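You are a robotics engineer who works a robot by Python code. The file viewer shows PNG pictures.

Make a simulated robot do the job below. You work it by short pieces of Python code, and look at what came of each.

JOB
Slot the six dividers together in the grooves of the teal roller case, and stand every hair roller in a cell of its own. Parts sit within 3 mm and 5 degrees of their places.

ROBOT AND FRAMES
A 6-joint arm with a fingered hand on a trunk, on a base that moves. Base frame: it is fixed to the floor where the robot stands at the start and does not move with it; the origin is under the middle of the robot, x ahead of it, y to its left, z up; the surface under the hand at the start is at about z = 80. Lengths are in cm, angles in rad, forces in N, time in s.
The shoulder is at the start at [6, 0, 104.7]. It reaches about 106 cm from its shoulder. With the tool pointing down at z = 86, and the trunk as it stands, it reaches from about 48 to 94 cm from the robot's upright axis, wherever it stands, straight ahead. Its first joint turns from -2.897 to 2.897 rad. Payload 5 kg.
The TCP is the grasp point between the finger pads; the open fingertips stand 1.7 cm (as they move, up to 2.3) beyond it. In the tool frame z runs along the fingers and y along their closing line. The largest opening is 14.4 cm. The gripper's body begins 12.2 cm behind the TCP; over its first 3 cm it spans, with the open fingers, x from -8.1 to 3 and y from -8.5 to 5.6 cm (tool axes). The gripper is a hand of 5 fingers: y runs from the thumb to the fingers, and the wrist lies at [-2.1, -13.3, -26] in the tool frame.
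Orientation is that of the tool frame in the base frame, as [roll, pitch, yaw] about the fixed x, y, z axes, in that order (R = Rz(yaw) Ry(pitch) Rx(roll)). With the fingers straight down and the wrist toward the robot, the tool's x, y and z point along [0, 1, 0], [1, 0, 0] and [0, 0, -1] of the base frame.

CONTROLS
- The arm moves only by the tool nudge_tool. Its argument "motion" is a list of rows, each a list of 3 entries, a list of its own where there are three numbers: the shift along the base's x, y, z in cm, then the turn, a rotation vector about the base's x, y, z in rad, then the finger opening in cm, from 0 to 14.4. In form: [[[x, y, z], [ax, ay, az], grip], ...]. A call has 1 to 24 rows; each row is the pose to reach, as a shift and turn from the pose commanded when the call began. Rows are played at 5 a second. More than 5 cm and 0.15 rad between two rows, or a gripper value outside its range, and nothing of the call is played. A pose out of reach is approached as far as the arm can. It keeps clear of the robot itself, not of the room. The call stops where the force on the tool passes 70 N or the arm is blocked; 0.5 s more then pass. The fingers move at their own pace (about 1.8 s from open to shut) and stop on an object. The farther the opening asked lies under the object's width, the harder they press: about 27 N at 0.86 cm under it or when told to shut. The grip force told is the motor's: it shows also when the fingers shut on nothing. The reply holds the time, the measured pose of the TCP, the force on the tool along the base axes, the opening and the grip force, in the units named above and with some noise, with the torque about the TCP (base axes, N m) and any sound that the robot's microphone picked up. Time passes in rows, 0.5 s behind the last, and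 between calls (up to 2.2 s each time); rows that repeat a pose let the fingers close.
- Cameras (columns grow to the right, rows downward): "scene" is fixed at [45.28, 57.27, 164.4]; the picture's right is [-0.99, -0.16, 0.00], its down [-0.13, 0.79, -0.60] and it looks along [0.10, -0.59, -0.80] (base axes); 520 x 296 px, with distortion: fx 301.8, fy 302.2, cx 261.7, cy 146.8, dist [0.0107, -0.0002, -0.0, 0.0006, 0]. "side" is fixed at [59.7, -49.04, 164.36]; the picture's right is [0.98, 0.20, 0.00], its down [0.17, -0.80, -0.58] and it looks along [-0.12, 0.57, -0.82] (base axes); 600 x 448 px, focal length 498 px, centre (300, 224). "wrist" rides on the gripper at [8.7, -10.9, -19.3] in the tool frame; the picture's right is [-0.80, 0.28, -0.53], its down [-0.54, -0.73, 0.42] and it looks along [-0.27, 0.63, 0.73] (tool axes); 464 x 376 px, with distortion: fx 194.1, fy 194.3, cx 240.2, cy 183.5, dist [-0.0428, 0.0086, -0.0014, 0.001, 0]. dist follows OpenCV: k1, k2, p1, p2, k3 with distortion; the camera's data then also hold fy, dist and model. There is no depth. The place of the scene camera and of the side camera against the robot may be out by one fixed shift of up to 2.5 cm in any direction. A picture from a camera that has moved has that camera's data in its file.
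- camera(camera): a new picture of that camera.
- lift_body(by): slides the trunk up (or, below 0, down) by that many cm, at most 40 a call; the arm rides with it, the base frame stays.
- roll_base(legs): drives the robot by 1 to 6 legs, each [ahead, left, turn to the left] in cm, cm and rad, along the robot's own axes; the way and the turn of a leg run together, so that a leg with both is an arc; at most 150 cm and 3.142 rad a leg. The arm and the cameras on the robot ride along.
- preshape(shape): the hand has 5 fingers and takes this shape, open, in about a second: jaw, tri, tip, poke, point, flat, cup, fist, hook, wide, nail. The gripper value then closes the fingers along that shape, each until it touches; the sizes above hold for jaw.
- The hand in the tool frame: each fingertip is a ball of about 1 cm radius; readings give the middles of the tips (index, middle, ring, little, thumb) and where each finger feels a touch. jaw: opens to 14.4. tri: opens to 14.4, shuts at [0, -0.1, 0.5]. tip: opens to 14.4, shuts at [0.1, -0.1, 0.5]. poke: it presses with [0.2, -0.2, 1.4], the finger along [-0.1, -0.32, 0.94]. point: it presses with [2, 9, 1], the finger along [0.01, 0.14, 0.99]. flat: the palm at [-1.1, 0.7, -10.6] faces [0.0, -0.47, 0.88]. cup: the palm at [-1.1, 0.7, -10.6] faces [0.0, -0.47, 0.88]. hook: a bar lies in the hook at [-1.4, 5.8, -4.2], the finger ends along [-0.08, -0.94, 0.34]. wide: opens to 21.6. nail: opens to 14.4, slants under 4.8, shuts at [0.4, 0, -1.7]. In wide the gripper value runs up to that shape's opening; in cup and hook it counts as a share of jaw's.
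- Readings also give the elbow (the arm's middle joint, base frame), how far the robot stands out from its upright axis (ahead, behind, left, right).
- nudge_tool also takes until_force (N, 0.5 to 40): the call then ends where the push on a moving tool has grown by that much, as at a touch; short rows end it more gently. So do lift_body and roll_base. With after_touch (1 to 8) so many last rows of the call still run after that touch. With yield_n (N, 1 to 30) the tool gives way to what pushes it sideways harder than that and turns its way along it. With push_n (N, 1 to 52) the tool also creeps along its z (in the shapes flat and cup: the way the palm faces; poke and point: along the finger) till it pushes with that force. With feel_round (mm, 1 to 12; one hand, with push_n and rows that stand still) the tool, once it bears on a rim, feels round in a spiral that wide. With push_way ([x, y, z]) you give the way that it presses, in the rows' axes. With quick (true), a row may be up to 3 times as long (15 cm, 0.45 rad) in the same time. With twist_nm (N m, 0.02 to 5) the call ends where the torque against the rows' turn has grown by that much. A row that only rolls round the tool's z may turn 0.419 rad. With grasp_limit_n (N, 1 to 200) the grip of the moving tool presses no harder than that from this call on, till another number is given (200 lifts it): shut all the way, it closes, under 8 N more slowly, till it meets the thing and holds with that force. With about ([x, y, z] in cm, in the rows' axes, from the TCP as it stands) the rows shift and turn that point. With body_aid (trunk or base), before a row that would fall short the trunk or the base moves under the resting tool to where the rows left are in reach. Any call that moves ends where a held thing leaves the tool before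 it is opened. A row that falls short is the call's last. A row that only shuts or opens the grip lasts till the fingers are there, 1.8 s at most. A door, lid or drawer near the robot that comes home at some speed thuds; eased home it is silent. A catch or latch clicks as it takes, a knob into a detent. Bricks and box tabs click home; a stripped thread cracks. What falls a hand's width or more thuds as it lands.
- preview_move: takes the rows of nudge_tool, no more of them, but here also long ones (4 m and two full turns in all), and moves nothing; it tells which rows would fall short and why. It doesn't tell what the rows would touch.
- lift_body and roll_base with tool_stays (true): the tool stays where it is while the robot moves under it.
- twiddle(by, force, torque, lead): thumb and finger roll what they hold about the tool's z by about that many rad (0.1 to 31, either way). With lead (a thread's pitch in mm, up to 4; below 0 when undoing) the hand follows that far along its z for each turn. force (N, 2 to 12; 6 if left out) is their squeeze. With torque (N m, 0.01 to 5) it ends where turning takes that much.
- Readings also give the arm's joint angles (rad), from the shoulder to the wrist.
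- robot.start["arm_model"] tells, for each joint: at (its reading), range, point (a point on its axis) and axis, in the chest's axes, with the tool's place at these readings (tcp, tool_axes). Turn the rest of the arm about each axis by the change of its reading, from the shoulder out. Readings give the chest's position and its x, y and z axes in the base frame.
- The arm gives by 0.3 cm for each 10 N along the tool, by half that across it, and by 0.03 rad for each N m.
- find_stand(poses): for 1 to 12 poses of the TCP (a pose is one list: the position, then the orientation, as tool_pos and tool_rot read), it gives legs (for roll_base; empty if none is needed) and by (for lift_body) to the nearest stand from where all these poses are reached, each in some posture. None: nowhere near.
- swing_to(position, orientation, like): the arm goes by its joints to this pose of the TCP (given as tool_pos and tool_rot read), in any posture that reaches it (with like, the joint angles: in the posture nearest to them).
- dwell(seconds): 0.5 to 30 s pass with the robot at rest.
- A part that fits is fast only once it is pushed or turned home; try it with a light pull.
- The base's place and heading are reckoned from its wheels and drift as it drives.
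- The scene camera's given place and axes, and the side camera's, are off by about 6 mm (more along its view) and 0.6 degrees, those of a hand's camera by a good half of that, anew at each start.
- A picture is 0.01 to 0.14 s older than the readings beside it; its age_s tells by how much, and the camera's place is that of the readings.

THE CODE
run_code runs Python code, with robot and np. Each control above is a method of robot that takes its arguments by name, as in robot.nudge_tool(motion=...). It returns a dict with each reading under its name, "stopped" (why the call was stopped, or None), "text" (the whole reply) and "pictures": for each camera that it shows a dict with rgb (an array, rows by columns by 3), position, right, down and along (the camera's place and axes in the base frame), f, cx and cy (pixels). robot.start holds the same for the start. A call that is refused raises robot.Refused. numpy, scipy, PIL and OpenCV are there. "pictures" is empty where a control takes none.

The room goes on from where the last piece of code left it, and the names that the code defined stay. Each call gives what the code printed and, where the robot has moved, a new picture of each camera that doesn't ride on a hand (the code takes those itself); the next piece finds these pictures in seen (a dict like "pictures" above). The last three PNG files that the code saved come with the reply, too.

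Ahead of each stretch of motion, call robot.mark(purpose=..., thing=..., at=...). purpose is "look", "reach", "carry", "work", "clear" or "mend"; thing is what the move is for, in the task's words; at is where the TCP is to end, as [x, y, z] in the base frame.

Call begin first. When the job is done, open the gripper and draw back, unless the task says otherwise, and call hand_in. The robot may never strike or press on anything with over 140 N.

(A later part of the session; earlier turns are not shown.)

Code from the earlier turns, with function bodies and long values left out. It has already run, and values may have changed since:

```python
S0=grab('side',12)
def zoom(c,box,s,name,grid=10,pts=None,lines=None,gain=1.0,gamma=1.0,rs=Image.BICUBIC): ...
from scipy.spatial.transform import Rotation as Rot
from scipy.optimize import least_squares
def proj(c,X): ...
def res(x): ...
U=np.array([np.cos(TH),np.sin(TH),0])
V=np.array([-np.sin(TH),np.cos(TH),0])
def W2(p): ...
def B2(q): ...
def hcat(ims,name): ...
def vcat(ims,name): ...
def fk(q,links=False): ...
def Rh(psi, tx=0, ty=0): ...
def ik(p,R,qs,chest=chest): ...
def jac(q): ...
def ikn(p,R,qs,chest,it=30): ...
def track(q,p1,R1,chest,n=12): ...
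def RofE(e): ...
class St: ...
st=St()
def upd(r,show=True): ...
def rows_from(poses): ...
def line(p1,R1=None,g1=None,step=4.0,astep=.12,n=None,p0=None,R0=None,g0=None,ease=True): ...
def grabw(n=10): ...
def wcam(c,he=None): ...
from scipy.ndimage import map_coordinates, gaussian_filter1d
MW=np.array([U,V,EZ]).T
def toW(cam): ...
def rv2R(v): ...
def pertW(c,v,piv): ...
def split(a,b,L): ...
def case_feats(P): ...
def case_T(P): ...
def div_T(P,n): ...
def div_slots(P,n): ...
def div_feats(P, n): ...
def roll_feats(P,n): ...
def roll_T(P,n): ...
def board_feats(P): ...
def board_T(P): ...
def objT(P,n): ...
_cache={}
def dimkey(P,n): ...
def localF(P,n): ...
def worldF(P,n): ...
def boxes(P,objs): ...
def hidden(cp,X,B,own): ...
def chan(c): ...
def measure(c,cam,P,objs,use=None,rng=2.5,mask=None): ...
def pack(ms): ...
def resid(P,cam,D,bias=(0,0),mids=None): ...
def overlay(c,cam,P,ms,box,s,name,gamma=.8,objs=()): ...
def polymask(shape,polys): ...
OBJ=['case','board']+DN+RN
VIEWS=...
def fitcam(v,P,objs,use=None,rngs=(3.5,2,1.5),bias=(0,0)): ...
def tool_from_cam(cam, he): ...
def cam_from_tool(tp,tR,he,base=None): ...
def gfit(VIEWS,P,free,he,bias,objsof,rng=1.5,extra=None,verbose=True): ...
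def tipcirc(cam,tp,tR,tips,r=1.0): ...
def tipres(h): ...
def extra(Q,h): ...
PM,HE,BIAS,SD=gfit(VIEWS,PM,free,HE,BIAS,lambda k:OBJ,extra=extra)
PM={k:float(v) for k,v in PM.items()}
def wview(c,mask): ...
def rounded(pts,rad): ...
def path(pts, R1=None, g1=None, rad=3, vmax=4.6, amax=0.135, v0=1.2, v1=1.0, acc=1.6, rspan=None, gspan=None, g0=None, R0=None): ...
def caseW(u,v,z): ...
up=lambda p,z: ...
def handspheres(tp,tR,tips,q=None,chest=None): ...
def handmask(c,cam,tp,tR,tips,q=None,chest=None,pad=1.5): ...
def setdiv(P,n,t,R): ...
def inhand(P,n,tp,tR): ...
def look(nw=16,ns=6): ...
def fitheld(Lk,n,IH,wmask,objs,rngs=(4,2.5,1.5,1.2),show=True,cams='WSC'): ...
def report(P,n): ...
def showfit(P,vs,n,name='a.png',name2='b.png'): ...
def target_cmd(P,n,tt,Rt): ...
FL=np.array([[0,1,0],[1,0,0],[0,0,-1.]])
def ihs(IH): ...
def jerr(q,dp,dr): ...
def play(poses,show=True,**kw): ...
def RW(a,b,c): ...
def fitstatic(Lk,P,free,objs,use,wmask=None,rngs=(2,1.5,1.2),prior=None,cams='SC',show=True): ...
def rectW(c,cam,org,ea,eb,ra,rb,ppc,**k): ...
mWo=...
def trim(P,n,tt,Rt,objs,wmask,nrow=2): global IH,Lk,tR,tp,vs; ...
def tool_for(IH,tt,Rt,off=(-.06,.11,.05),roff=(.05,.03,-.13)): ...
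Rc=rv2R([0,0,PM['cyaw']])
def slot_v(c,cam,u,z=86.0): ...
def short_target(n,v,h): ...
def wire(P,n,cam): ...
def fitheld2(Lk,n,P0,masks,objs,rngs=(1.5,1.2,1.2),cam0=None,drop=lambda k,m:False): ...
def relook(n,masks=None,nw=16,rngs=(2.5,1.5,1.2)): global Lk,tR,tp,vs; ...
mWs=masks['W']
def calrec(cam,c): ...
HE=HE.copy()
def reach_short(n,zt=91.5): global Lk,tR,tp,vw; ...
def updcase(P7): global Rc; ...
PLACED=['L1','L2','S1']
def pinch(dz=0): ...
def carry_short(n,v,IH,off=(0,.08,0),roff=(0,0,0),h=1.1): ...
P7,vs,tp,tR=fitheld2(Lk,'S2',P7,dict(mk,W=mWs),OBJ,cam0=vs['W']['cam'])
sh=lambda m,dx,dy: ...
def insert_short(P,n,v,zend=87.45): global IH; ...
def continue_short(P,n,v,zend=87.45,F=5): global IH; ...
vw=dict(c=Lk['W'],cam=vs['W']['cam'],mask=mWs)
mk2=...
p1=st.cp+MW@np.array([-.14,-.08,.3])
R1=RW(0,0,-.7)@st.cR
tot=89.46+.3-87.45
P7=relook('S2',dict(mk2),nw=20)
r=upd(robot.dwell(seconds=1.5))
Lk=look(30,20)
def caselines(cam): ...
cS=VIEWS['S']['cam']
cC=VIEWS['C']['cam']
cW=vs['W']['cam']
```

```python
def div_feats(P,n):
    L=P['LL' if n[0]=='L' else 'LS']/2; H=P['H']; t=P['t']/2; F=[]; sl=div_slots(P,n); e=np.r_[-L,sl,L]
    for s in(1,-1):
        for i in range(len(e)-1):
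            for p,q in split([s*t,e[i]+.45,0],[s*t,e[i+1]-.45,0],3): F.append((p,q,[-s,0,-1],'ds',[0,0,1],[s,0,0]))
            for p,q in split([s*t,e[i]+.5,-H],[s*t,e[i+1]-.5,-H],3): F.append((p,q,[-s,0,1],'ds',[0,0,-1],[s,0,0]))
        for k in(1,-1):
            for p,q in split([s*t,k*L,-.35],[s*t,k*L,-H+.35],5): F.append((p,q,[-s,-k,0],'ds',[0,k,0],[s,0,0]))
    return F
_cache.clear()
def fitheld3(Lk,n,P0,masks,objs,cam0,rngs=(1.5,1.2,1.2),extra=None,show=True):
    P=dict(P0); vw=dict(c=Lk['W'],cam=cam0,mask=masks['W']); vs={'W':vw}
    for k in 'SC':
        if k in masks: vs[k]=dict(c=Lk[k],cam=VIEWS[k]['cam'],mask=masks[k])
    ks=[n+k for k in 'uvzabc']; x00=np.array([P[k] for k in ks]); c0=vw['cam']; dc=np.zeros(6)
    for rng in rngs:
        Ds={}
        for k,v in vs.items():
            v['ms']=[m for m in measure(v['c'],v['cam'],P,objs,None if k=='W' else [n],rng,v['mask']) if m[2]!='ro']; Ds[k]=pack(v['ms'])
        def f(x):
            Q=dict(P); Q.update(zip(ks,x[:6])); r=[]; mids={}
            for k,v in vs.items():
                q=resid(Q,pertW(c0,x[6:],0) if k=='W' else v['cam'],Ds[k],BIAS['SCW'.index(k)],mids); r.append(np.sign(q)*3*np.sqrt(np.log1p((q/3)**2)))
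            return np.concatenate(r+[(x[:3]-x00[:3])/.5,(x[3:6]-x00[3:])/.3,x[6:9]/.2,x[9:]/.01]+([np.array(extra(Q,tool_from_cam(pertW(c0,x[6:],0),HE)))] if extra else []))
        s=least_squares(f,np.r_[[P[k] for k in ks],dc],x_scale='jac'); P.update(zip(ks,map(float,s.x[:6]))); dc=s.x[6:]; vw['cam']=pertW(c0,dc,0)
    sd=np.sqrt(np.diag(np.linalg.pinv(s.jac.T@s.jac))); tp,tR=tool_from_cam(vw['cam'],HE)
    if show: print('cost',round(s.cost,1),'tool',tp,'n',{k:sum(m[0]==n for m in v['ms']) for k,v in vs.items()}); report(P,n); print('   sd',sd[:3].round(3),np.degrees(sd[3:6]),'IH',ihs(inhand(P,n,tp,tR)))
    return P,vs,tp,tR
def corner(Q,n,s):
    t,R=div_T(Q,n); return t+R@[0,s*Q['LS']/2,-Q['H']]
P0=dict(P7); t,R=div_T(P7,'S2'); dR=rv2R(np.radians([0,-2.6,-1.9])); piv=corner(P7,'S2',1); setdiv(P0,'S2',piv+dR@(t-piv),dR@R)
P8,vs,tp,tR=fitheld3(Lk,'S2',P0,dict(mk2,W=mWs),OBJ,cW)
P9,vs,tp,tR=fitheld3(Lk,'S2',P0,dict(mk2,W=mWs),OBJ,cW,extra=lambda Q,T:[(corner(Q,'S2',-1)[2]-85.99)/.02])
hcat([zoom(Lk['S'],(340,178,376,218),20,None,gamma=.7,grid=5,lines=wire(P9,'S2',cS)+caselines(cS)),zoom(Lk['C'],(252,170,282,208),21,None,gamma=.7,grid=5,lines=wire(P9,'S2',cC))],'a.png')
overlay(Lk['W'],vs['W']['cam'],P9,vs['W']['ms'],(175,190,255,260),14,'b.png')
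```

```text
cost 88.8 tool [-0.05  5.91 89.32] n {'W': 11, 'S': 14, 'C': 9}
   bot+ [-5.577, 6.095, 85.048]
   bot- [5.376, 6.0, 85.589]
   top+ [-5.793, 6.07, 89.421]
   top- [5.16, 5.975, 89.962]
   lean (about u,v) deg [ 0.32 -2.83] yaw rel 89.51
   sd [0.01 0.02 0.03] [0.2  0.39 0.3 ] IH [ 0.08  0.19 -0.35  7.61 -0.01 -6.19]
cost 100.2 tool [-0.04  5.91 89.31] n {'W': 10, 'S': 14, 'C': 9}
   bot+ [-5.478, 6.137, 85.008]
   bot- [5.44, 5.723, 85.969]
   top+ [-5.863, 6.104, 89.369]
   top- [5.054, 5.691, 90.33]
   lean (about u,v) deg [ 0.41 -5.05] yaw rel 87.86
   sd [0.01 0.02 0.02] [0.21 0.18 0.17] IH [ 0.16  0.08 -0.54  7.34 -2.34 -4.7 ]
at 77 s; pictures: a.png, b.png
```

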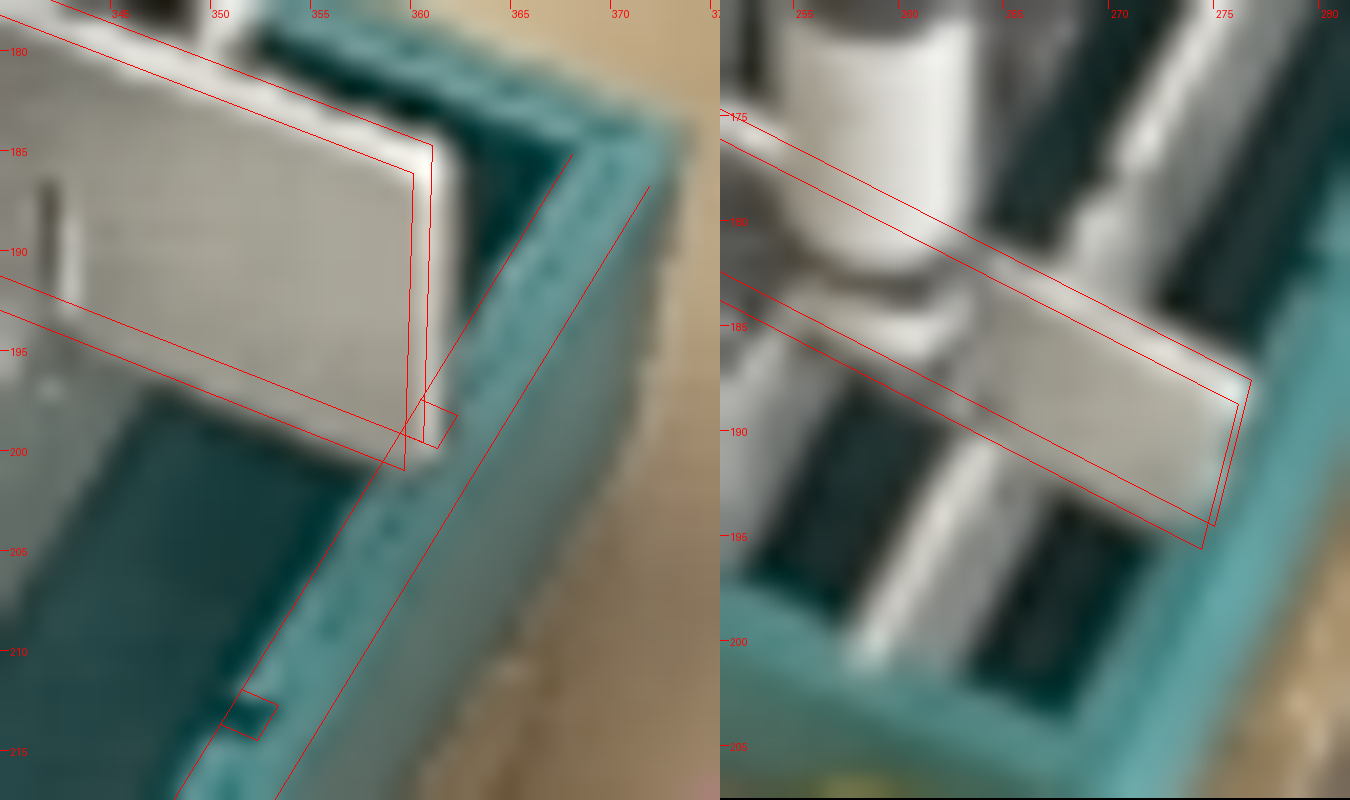

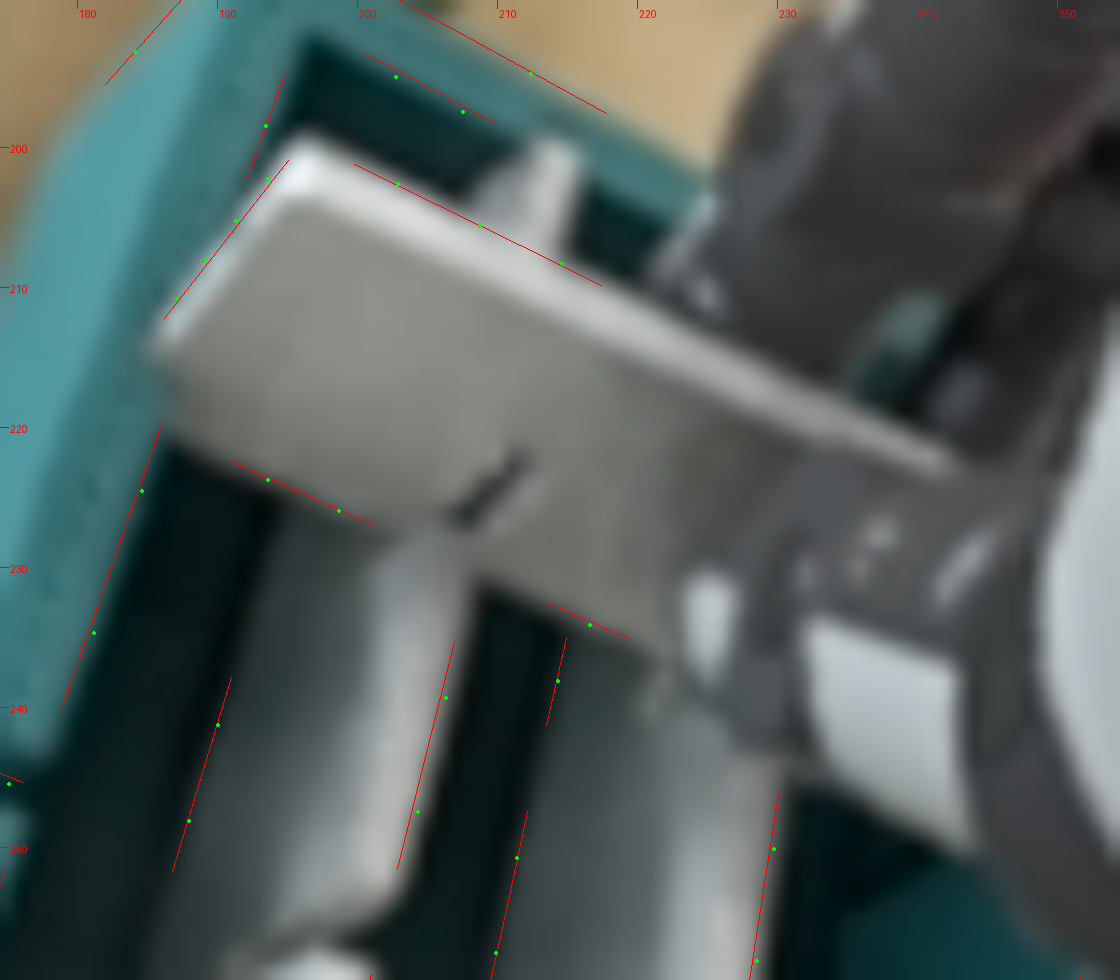

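```python
for LS in(11.0,11.05,11.1,11.15,11.2):
    Q=dict(P9); Q['LS']=LS; Q,vq,tq,Rq=fitheld3(Lk,'S2',Q,dict(mk2,W=mWs),OBJ,cW,rngs=(1.2,1.2),show=False,extra=lambda Q,T:[(corner(Q,'S2',-1)[2]-85.99)/.02])
    rr=np.concatenate([resid(Q,v['cam'],pack([m for m in v['ms'] if m[0]=='S2']),BIAS['SCW'.index(k)]) for k,v in vq.items()])
    Q2,_,_,_=fitheld3(Lk,'S2',Q,dict(mk2,W=mWs),OBJ,cW,rngs=(1.2,),show=False)
    print(LS,round((rr**2).sum(),1),corner(Q,'S2',1)-caseW(0,0,0),corner(Q,'S2',-1)-caseW(0,0,0),'free:',corner(Q2,'S2',-1)-caseW(0,0,0))
```

```text
11.0 109.0 [-5.45  6.16 85.01] [ 5.5   5.71 85.97] free: [ 5.44  5.93 85.66]
11.05 60.5 [-5.45  6.16 85.01] [ 5.55  5.71 85.97] free: [ 5.5   5.85 85.76]
11.1 35.9 [-5.47  6.16 85.01] [ 5.58  5.7  85.97] free: [ 5.55  5.78 85.86]
11.15 25.3 [-5.48  6.16 85.03] [ 5.62  5.68 85.99] free: [ 5.61  5.7  85.96]
11.2 25.8 [-5.5   6.16 85.04] [ 5.65  5.66 86.  ] free: [ 5.66  5.62 86.05]
at 77 s; pictures: none, as the robot has not moved
```

```python
def edgepos(c,cam,P0,d,chn='blue',w=None,rng=.5):
    s=np.arange(-rng,rng,.01); offs=[0] if w is None else np.linspace(-1,1,3)
    X=np.array([[np.array(P0)+np.array(d)*t+(o*np.array(w) if w is not None else 0) for t in s] for o in offs]); uv=proj(cam,X)
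    pr=map_coordinates(chan(c)[chn],[uv[...,1],uv[...,0]],order=3,prefilter=False).mean(0); g=np.abs(gaussian_filter1d(pr,4,order=1)); return s[np.argmax(g)]
v=VIEWS['W3']
for n in('S3','S4'):
    t,R=div_T(PM,n); a=edgepos(v['c'],v['cam'],t+R@[0,5.5,0],R[:,1],w=R[:,0]*.08); b=edgepos(v['c'],v['cam'],t+R@[0,-5.5,0],R[:,1],w=R[:,0]*.08); print(n,11+a-b,(a+b)/2)
t,R=div_T(PM,'S3'); a=edgepos(v['c'],v['cam'],t+R@[.2,0,0],R[:,0],w=R[:,1]*2,rng=.2); b=edgepos(v['c'],v['cam'],t+R@[-.2,0,0],R[:,0],w=R[:,1]*2,rng=.2); print('t',.4+a-b)
cW=vs['W']['cam']
t,R=div_T(PM,'S1')
for nm,c,cam in(('S',Lk['S'],cS),('C',Lk['C'],cC),('W',Lk['W'],cW)):
    print(nm,'S1 ends',[round(s*5.5+edgepos(c,cam,t+R@[0,s*5.5,0],R[:,1],'R',w=R[:,0]*.05),2) for s in(1,-1)])
for g in(-2.05,2.05): print('groove backs',[round(s*5.6+edgepos(Lk['W'],cW,caseW(s*5.6,g,85.99),Rc[:,0],'lum',w=Rc[:,1]*.08,rng=.25),2) for s in(1,-1)])
rectW(Lk['W'],cW,caseW(0,0,85.99),Rc[:,1],-Rc[:,0],(-9,9),(-7,7),75,gamma=.6,name='a.png')
```

```text
S3 10.959999999999999 0.020000000000000462
S4 10.97 -0.00499999999999956
t 0.4700000000000001
S S1 ends [np.float64(5.51), np.float64(-5.44)]
C S1 ends [np.float64(5.7), np.float64(-5.61)]
W S1 ends [np.float64(5.4), np.float64(-5.59)]
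groove backs [np.float64(5.55), np.float64(-5.62)]
groove backs [np.float64(5.56), np.float64(-5.63)]
at 77 s; pictures: a.png
```

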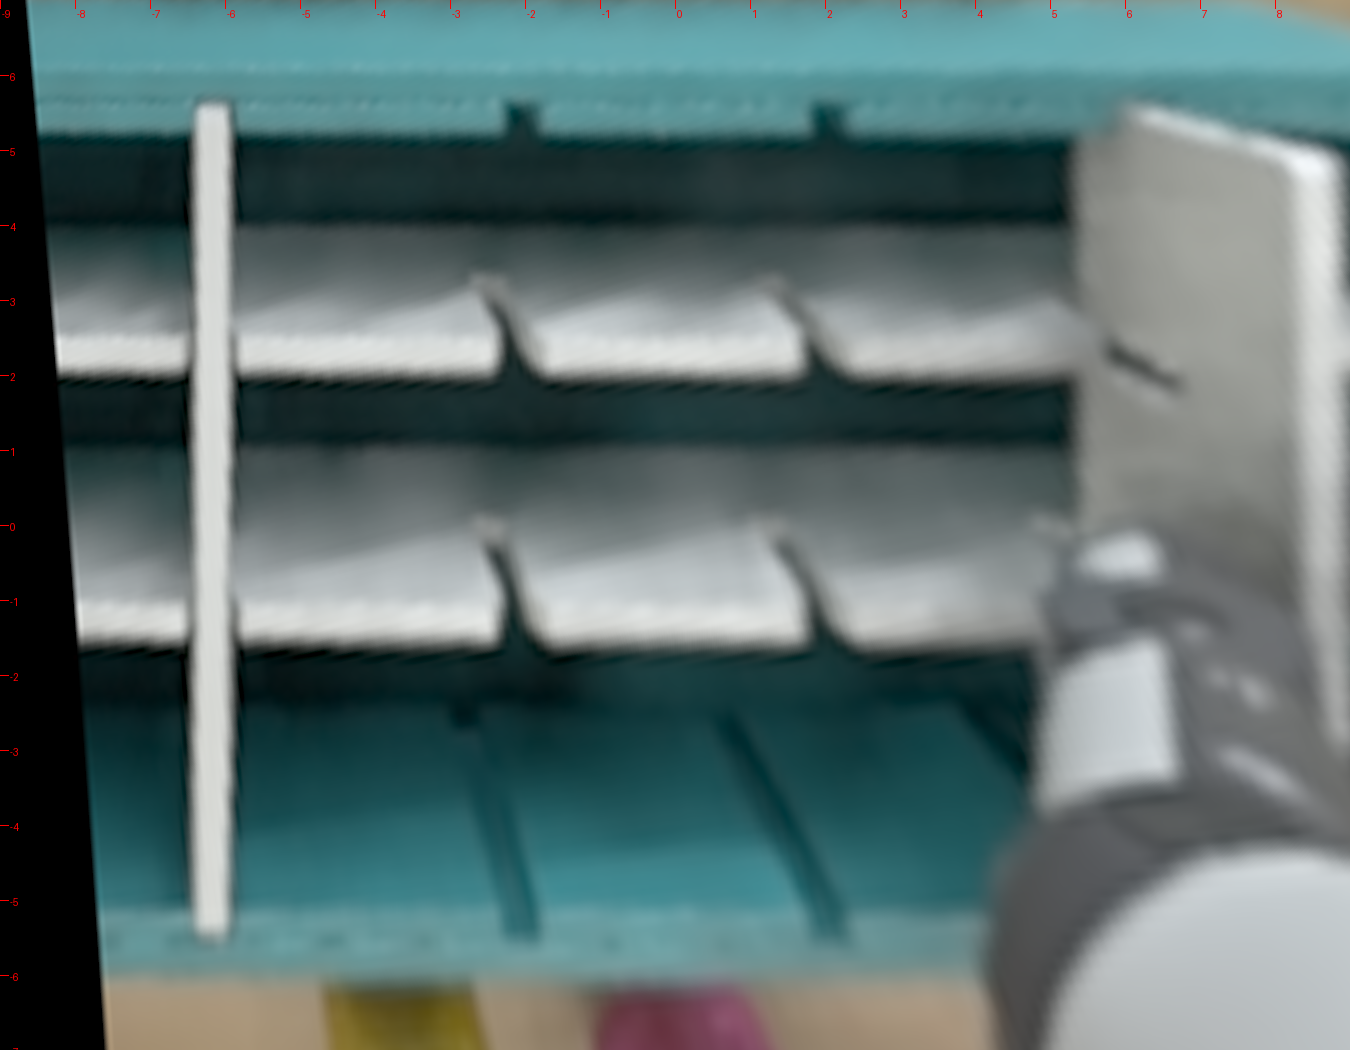

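```python
PM['LS']=11.07; P9['LS']=11.1
P9,vs,tp,tR=fitheld3(Lk,'S2',P9,dict(mk2,W=mWs),OBJ,cW,extra=lambda Q,T:[(corner(Q,'S2',-1)[2]-85.99)/.02])
t,R=div_T(P9,'S2'); piv=tp+tR@[0,0,.45]; dR=rv2R(np.radians([0,2.2,0])); Pu=dict(P9); setdiv(Pu,'S2',piv+dR@(t-piv),dR@R); IH=inhand(Pu,'S2',tp,tR); print(ihs(IH))
Rt=Rc@rv2R(np.radians([0,-1.3,0]))@rv2R([0,0,np.pi/2]); bc=caseW(-.02,6.15,86.02); tt=bc+Rt@[0,0,PM['H']]
p1,R1=target_cmd(Pu,'S2',tt,Rt); print(W2(p1)-W2(st.cp),np.degrees(MW.T@Rot.from_matrix(R1@st.cR.T).as_rotvec()))
robot.mark(purpose='mend',thing='short divider',at=p1.round(1).tolist())
a=[(st.cp+[0,0,.45],st.cR,0)]; a+=line(p1,R1,n=2,ease=False,p0=a[0][0])
r=play(a+[a[-1]]); r=upd(robot.dwell(seconds=.5),False); print(MW.T@r['mean force'],r['touch'])
def relook3(n,masks,prior=None,nw=20,rngs=(2.5,1.5,1.2)):
    global Lk,vs,tp,tR
    Lk=look(nw,8); vw=wview(Lk['W'],mWs); fitcam(vw,PM,OBJ,use=[o for o in OBJ if o!=n],bias=BIAS[2]); tp,tR=tool_from_cam(vw['cam'],HE); P0=dict(PM); setdiv(P0,n,tp+tR@IH[0],tR@IH[1])
    if masks is None: masks={k:handmask(Lk[k],VIEWS[k]['cam'],tp,tR,Lk['tips'],Lk['q'],Lk['chest'],pad=0) for k in 'SC'}
    masks=dict(masks,W=mWs); i0=ihs(IH)
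    ex=(lambda Q,T:(ihs(inhand(Q,n,*T))-i0)/np.array(prior)) if prior is not None else None
    P,vs,tp,tR=fitheld3(Lk,n,P0,masks,OBJ,vw['cam'],rngs=rngs,extra=ex); showfit(P,vs,n); return P
P7=relook3('S2',mk2,prior=[.06,.05,.05,1,.3,.4])
```

```text
cost 71.1 tool [-0.05  5.91 89.32] n {'W': 10, 'S': 13, 'C': 9}
   bot+ [-5.489, 6.137, 85.015]
   bot- [5.562, 5.718, 85.975]
   top+ [-5.869, 6.1, 89.377]
   top- [5.182, 5.681, 90.337]
   lean (about u,v) deg [ 0.46 -4.98] yaw rel 87.86
   sd [0.01 0.01 0.01] [0.21 0.17 0.16] IH [ 0.09  0.09 -0.54  7.29 -2.26 -4.69]
[ 0.06  0.09 -0.54  7.47 -0.07 -4.53]
[0.18 0.25 0.54] [-0.54  1.47  2.14]
t 78.3 stop  | uvz [ 0.21  6.12 89.68] cmd [ 0.11  6.03 89.76] rot err [-0.36  0.01 -0.09] F [ 0.25 -0.13  0.1 ] T [-0.02  0.02 -0.02] open 0.04 grip 26.6 
[-0.1  -0.08 -0.33] [[1.17, 0.01, 0.56], [-1.25, 0.28, 0.47], None, None, [0.01, -0.36, 0.38]]
cost 81.9 tool [ 0.14  6.1  89.76] n {'W': 14, 'S': 11, 'C': 11}
   bot+ [-5.557, 6.072, 85.765]
   bot- [5.511, 6.143, 85.966]
   top+ [-5.637, 6.075, 90.143]
   top- [5.431, 6.146, 90.344]
   lean (about u,v) deg [-0.04 -1.04] yaw rel 90.37
   sd [0.01 0.02 0.02] [0.2  0.21 0.18] IH [ 0.05  0.11 -0.48  7.22  0.21 -4.99]
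at 79 s; pictures: scene, side, a.png, b.png
```

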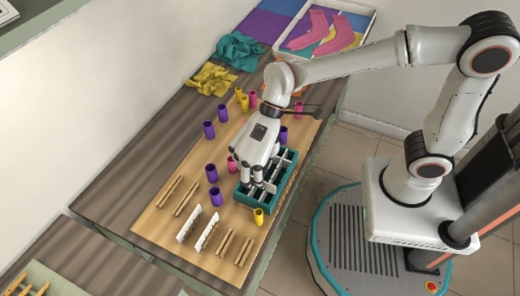

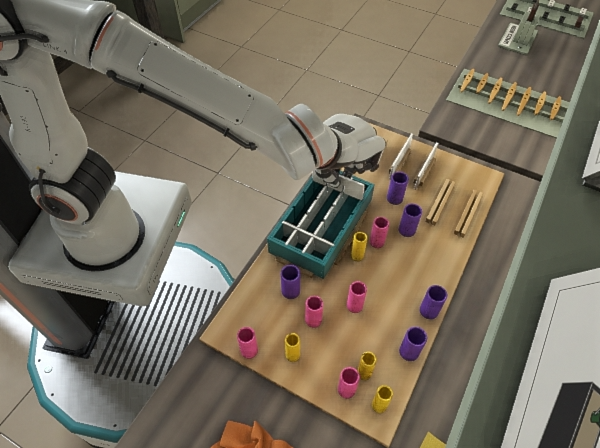

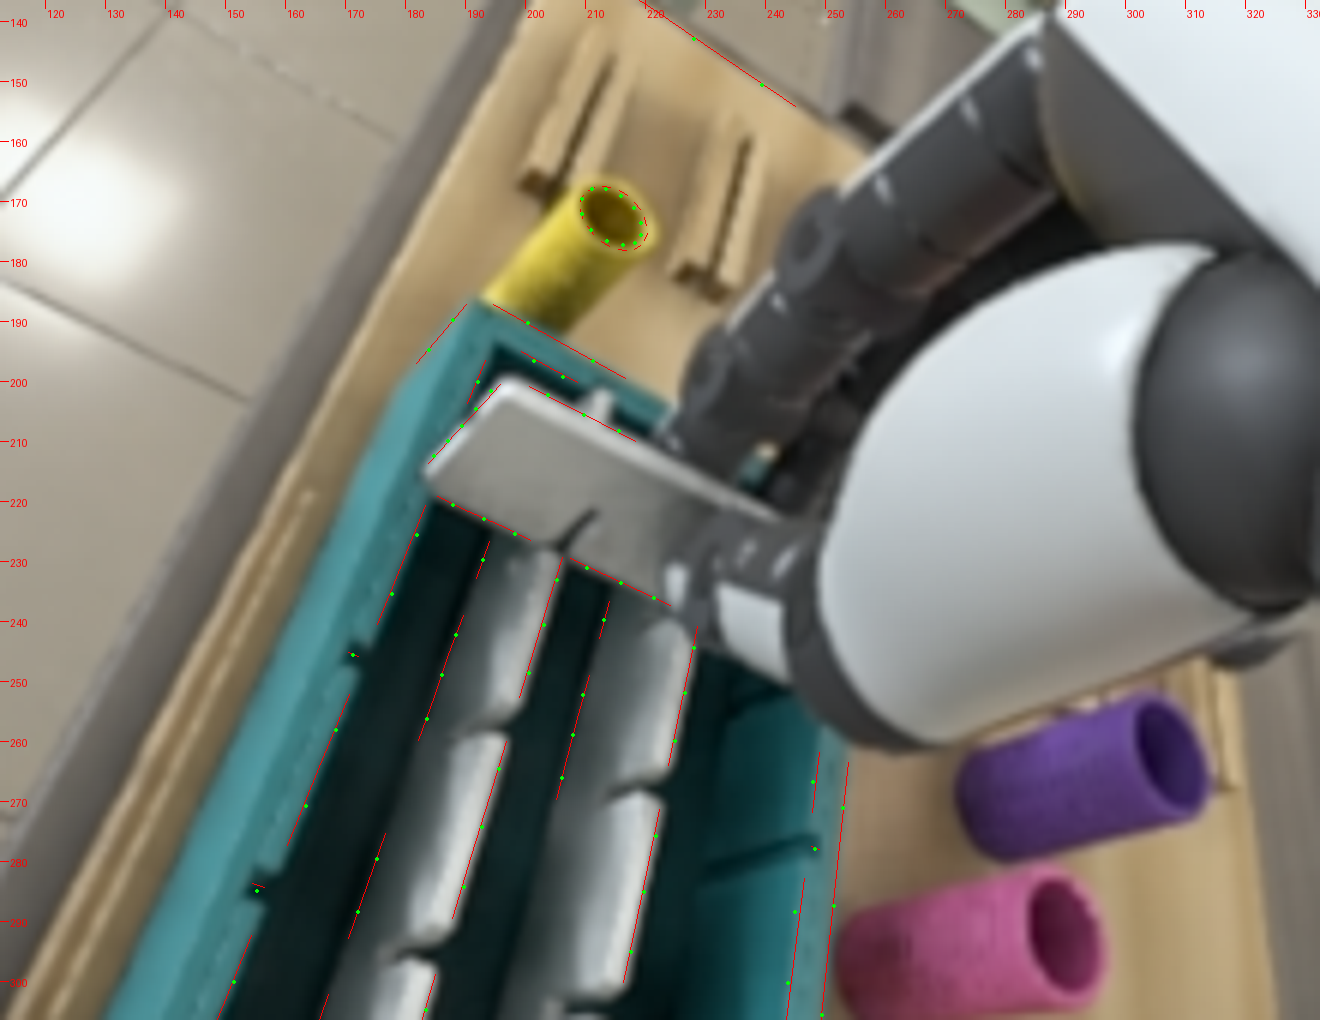

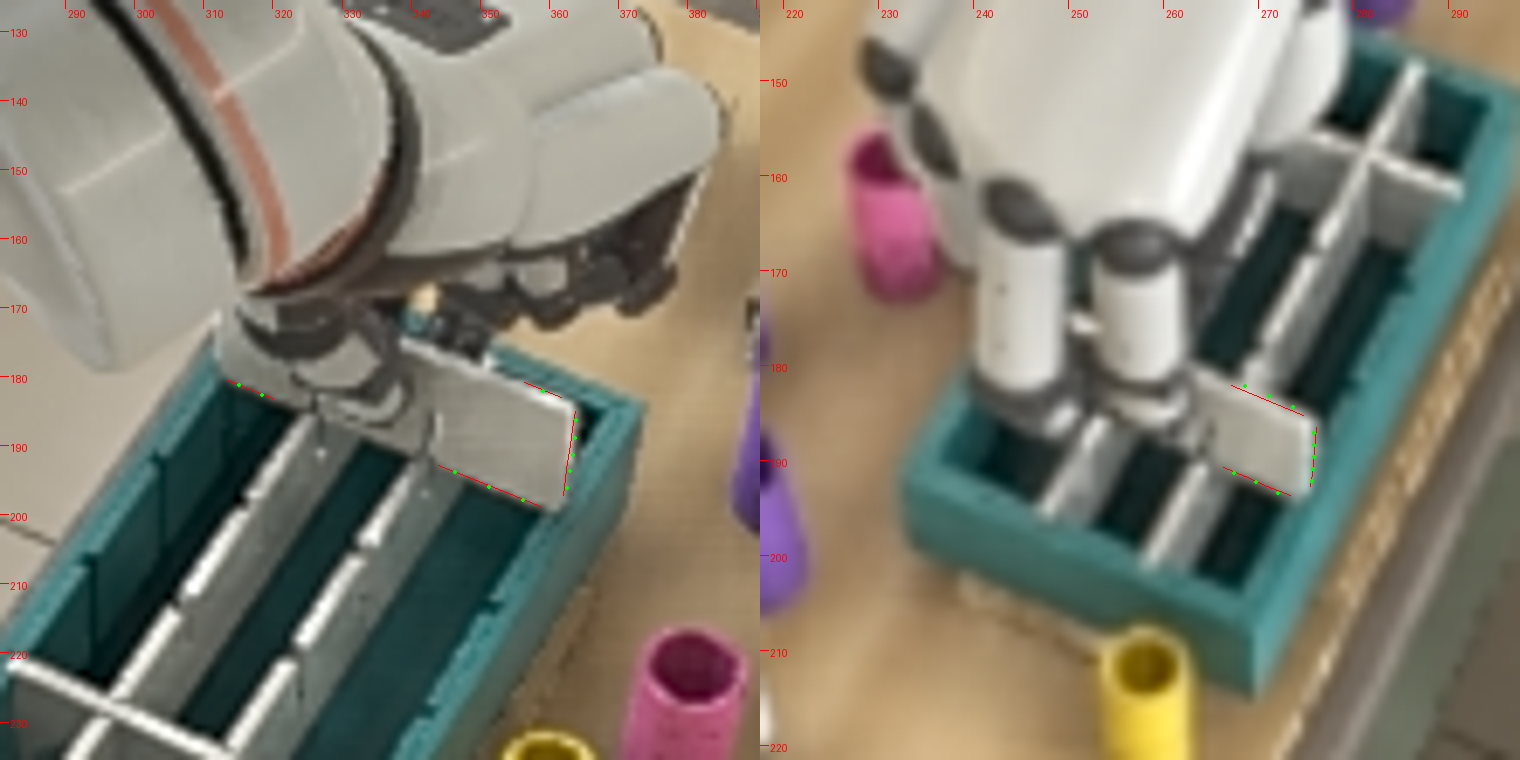

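```python
IH=inhand(P7,'S2',tp,tR)
p1=st.cp+MW@np.array([.0,.01,0]); R1=RW(0,.9,0)@st.cR; tot=tp[2]-87.42
robot.mark(purpose='work',thing='short divider',at=(p1-[0,0,tot]).round(1).tolist())
r=play([(p1-[0,0,.08],RW(0,.3,0)@st.cR,0),(p1-[0,0,.2],RW(0,.5,0)@st.cR,0)]+[(p1+.05*U-[0,0,d],R1,0) for d in (.35,.6,1,1.4,1.7,1.95,tot-.15,tot)],until_force=4); print(r['fingertips'],r['touch'])
P7=relook3('S2',dict(S=sh(mk2['S'],0,6),C=sh(mk2['C'],0,3)),prior=[.1,.08,.08,1,1,.6],nw=12)
```

```text
t 81.6 stop stopped in row 10: the force on the tool changed by as much as was ask | uvz [ 0.24  6.08 87.61] cmd [ 0.16  6.04 87.61] rot err [-0.2  -0.33 -0.14] F [-1.1   1.86  0.4 ] T [ 0.04 -0.04  0.  ] open 0.03 grip 26.6 
[[1.29, 0.77, 0.44], [-1.35, 0.95, 0.54], [-3.63, -0.62, -9.3], [-5.17, -0.87, -9.98], [0.02, -1.17, 0.38]] [[1.19, -0.04, 0.51], [-1.33, 0.18, 0.56], None, None, [-0.02, -0.3, 0.4]]
cost 63.0 tool [ 0.18  6.14 87.6 ] n {'W': 9, 'S': 9, 'C': 7}
   bot+ [-5.638, 6.153, 83.737]
   bot- [5.432, 6.271, 83.706]
   top+ [-5.624, 6.005, 88.113]
   top- [5.445, 6.123, 88.082]
   lean (about u,v) deg [1.94 0.17] yaw rel 90.61
   sd [0.01 0.03 0.03] [0.2  0.47 0.34] IH [ 0.08  0.02 -0.49  5.27  0.93 -5.15]
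at 82 s; pictures: scene, side, a.png, b.png
```

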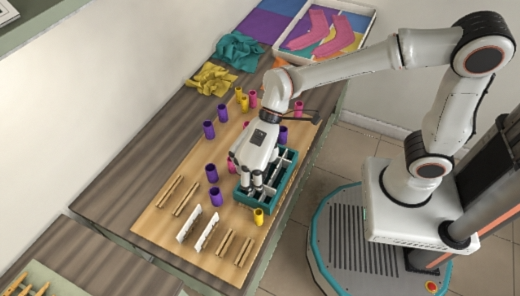

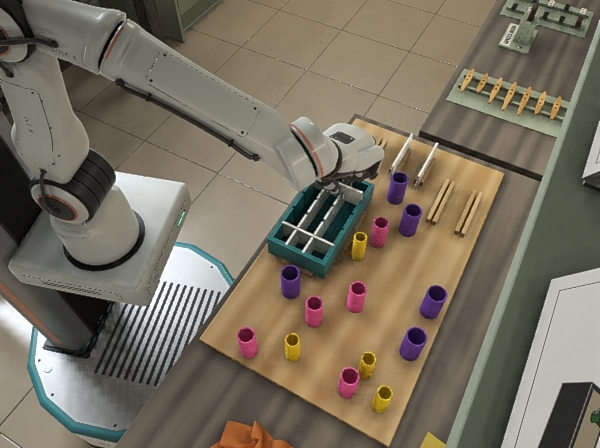

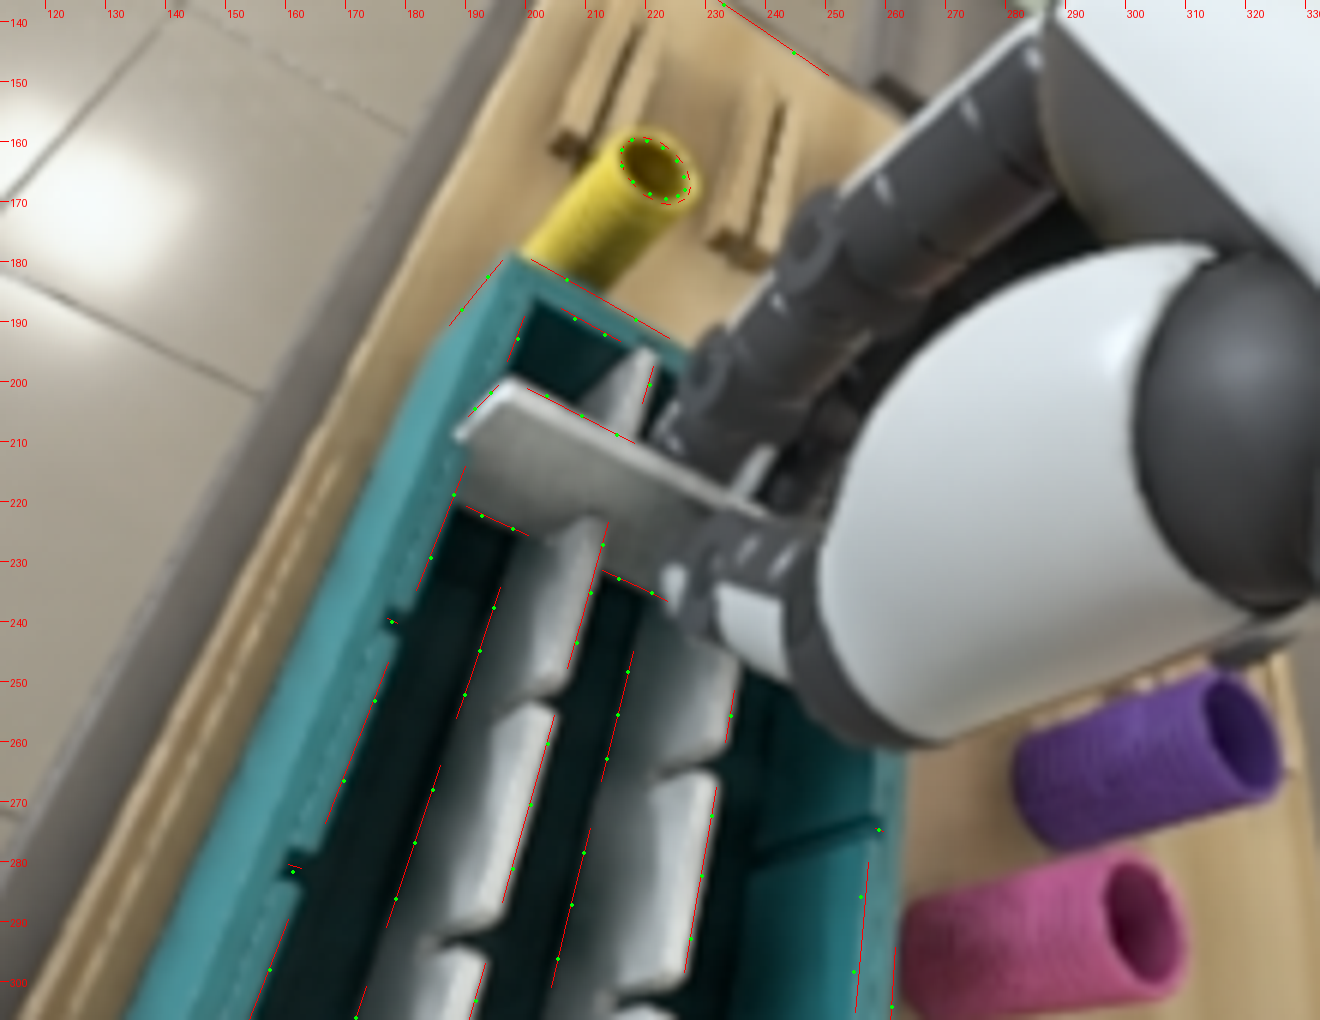

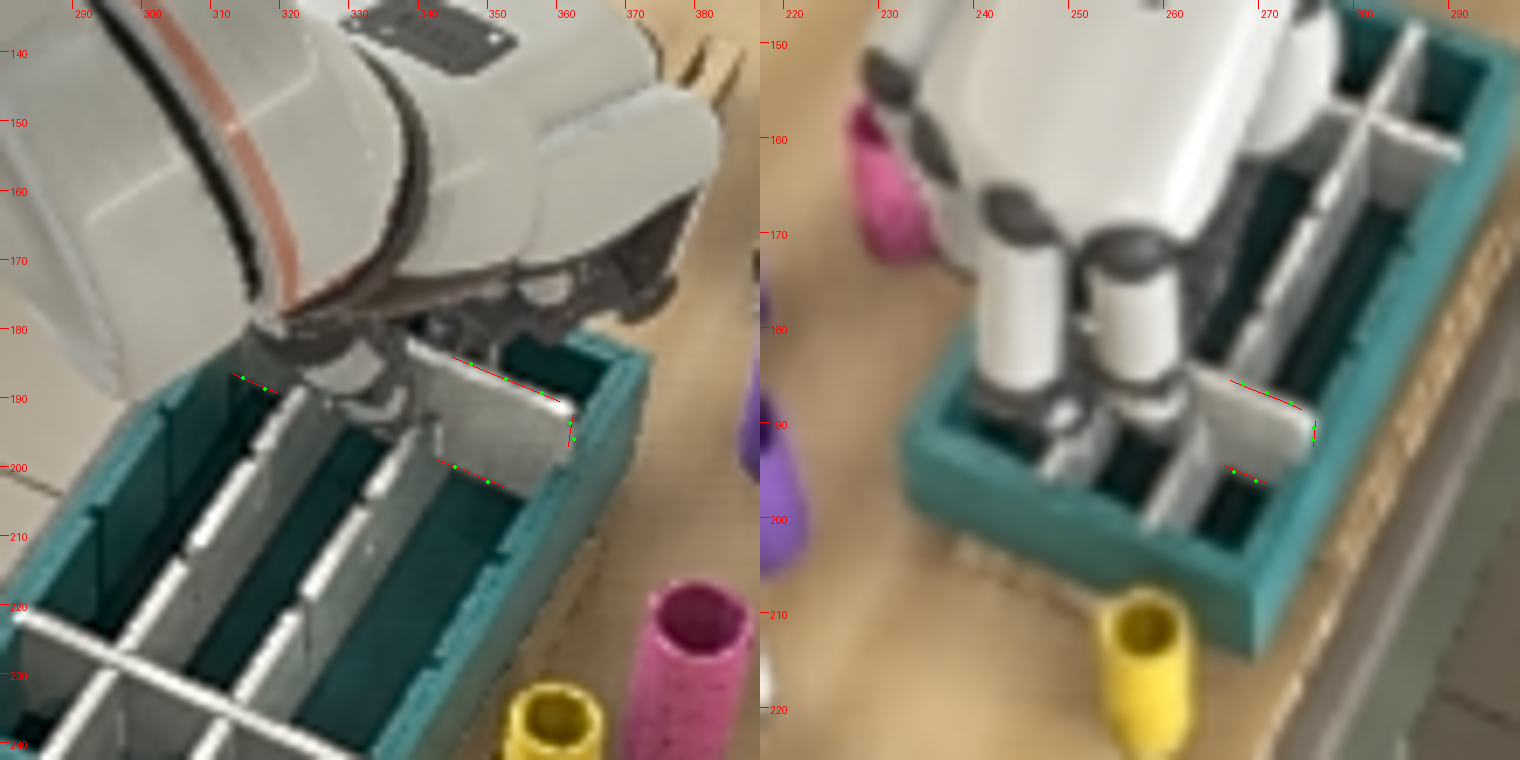

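```python
p1=st.cp+.11*V-.02*U
r=play([(p1,st.cR,0),(p1-[0,0,.12],st.cR,0),(p1-[0,0,.24],st.cR,0)],until_force=4); print(r['touch'])
def release_short(n,v):
    global Lk,vw
    robot.mark(purpose='clear',thing='short divider',at=st.cp.round(1).tolist())
    r=play([(st.cp,st.cR,1.0)]); print(r['fingertips'],r.get('touch'))
    setdiv(PM,n,caseW(0,v,86.0),short_target(n,v,0)[1]); PLACED.append(n)
    Lk=look(16,8); vw=wview(Lk['W'],mWo); fitcam(vw,PM,OBJ,use=[o for o in OBJ if o!=n],bias=BIAS[2]); calrec(vw['cam'],Lk['W'])
    hcat([zoom(Lk['W'],(160,170,270,280),7,None,gamma=.8),zoom(Lk['W'],(160,170,270,280),7,None,gamma=.8,lines=wire(PM,n,vw['cam']))],'a.png')
    a=proj(cS,caseW(0,v,85)).astype(int); b=proj(cC,caseW(0,v,85)).astype(int)
    hcat([zoom(Lk['S'],(a[0]-38,a[1]-30,a[0]+38,a[1]+30),11,None,lines=wire(PM,n,cS)),zoom(Lk['C'],(b[0]-25,b[1]-20,b[0]+25,b[1]+20),16,None,lines=wire(PM,n,cC))],'b.png')
release_short('S2',6.15)
```

```text
t 82.3 stop  | uvz [ 0.2   6.12 87.58] cmd [ 0.14  6.15 87.37] rot err [-0.21 -0.39 -0.14] F [0.19 0.06 3.7 ] T [ 0.04 -0.06  0.04] open 0.03 grip 26.8 
[[1.22, 0.04, 0.53], [-1.33, 0.28, 0.74], None, None, [0.01, -0.32, 0.43]]
t 84.2 stop  | uvz [ 0.15  6.13 87.48] cmd [ 0.14  6.15 87.37] rot err [-0.26 -0.33 -0.2 ] F [-1.04  0.31 -0.2 ] T [0.   0.02 0.  ] open 1.04 grip 0.2 
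[[1.16, 1.48, 0.63], [-1.24, 1.54, 0.47], [-3.48, -1.06, -8.53], [-5.25, -1.18, -9.42], [-0.14, -1.63, 0.37]] [None, [-1.3, 1.14, 1.64], None, None, None]
at 84 s; pictures: scene, side, a.png, b.png
```

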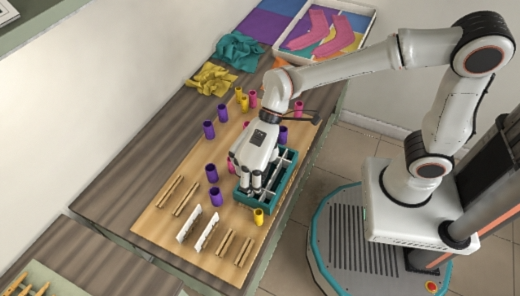

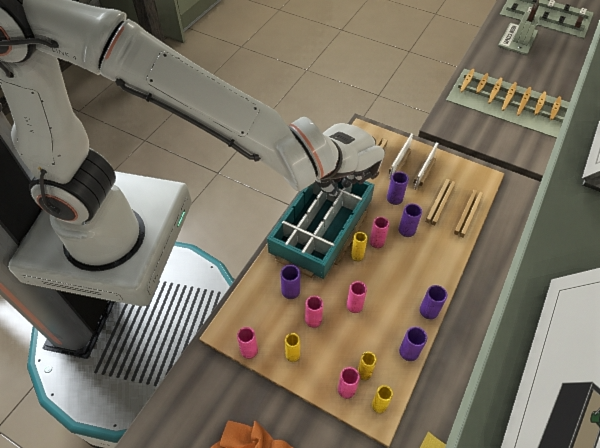

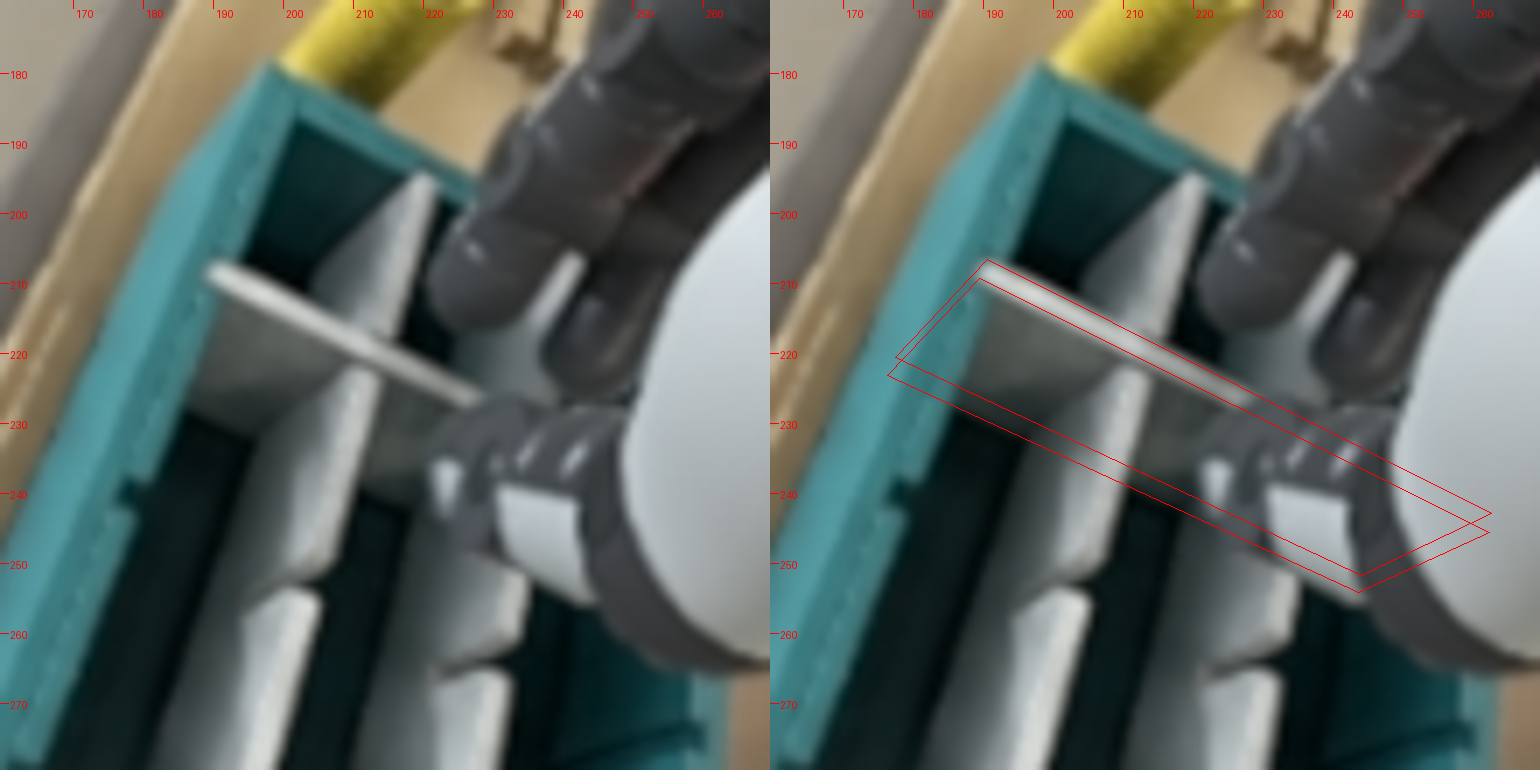

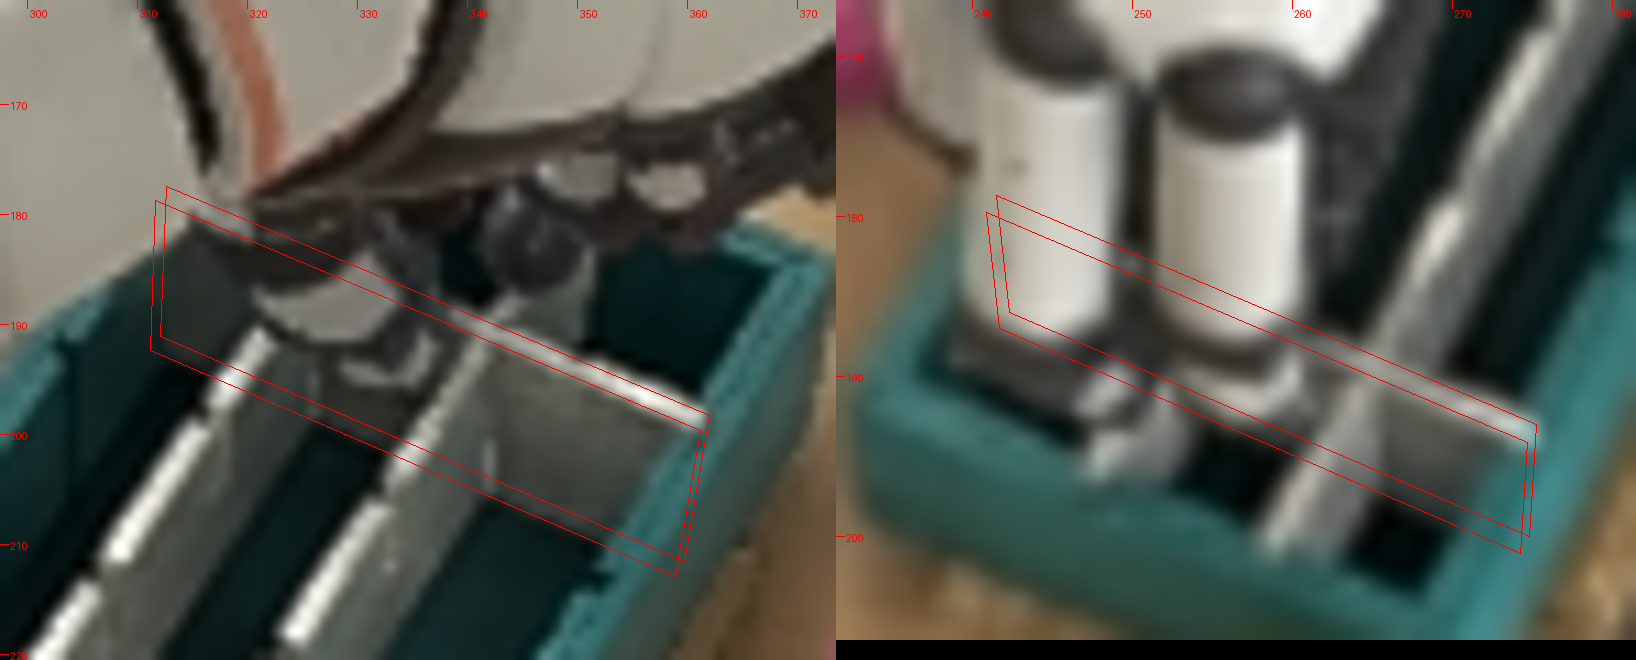

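```python
IHs=(np.array([0,.05,-.66]),Rot.from_rotvec(np.radians([7,0,-1.0])).as_matrix()@FL)
r=reach_short('S3')
P7,_=fitstatic(Lk,PM,['cu','cv','cyaw'],OBJ,['case']); updcase(P7)
```

```text
14
t 87.8 stop  | uvz [ 7.41 23.63 84.55] cmd [ 7.42 23.48 84.71] rot err [-0.06  0.09 -0.13] F [ 0.67 -1.15  0.  ] T [-0.02 -0.02 -0.01] open 2.03 grip 0.0 
[ 7.42 23.68 84.65] [ 0.02 -0.06  0.06] 84 [-0.15  0.12 -0.63  7.68 -0.03 -0.93]
{'cu': (0.1662, 0.006), 'cv': (0.0362, 0.008), 'cyaw': (-0.0041, 0.001)}
at 88 s; pictures: scene, side, a.png, b.png
```

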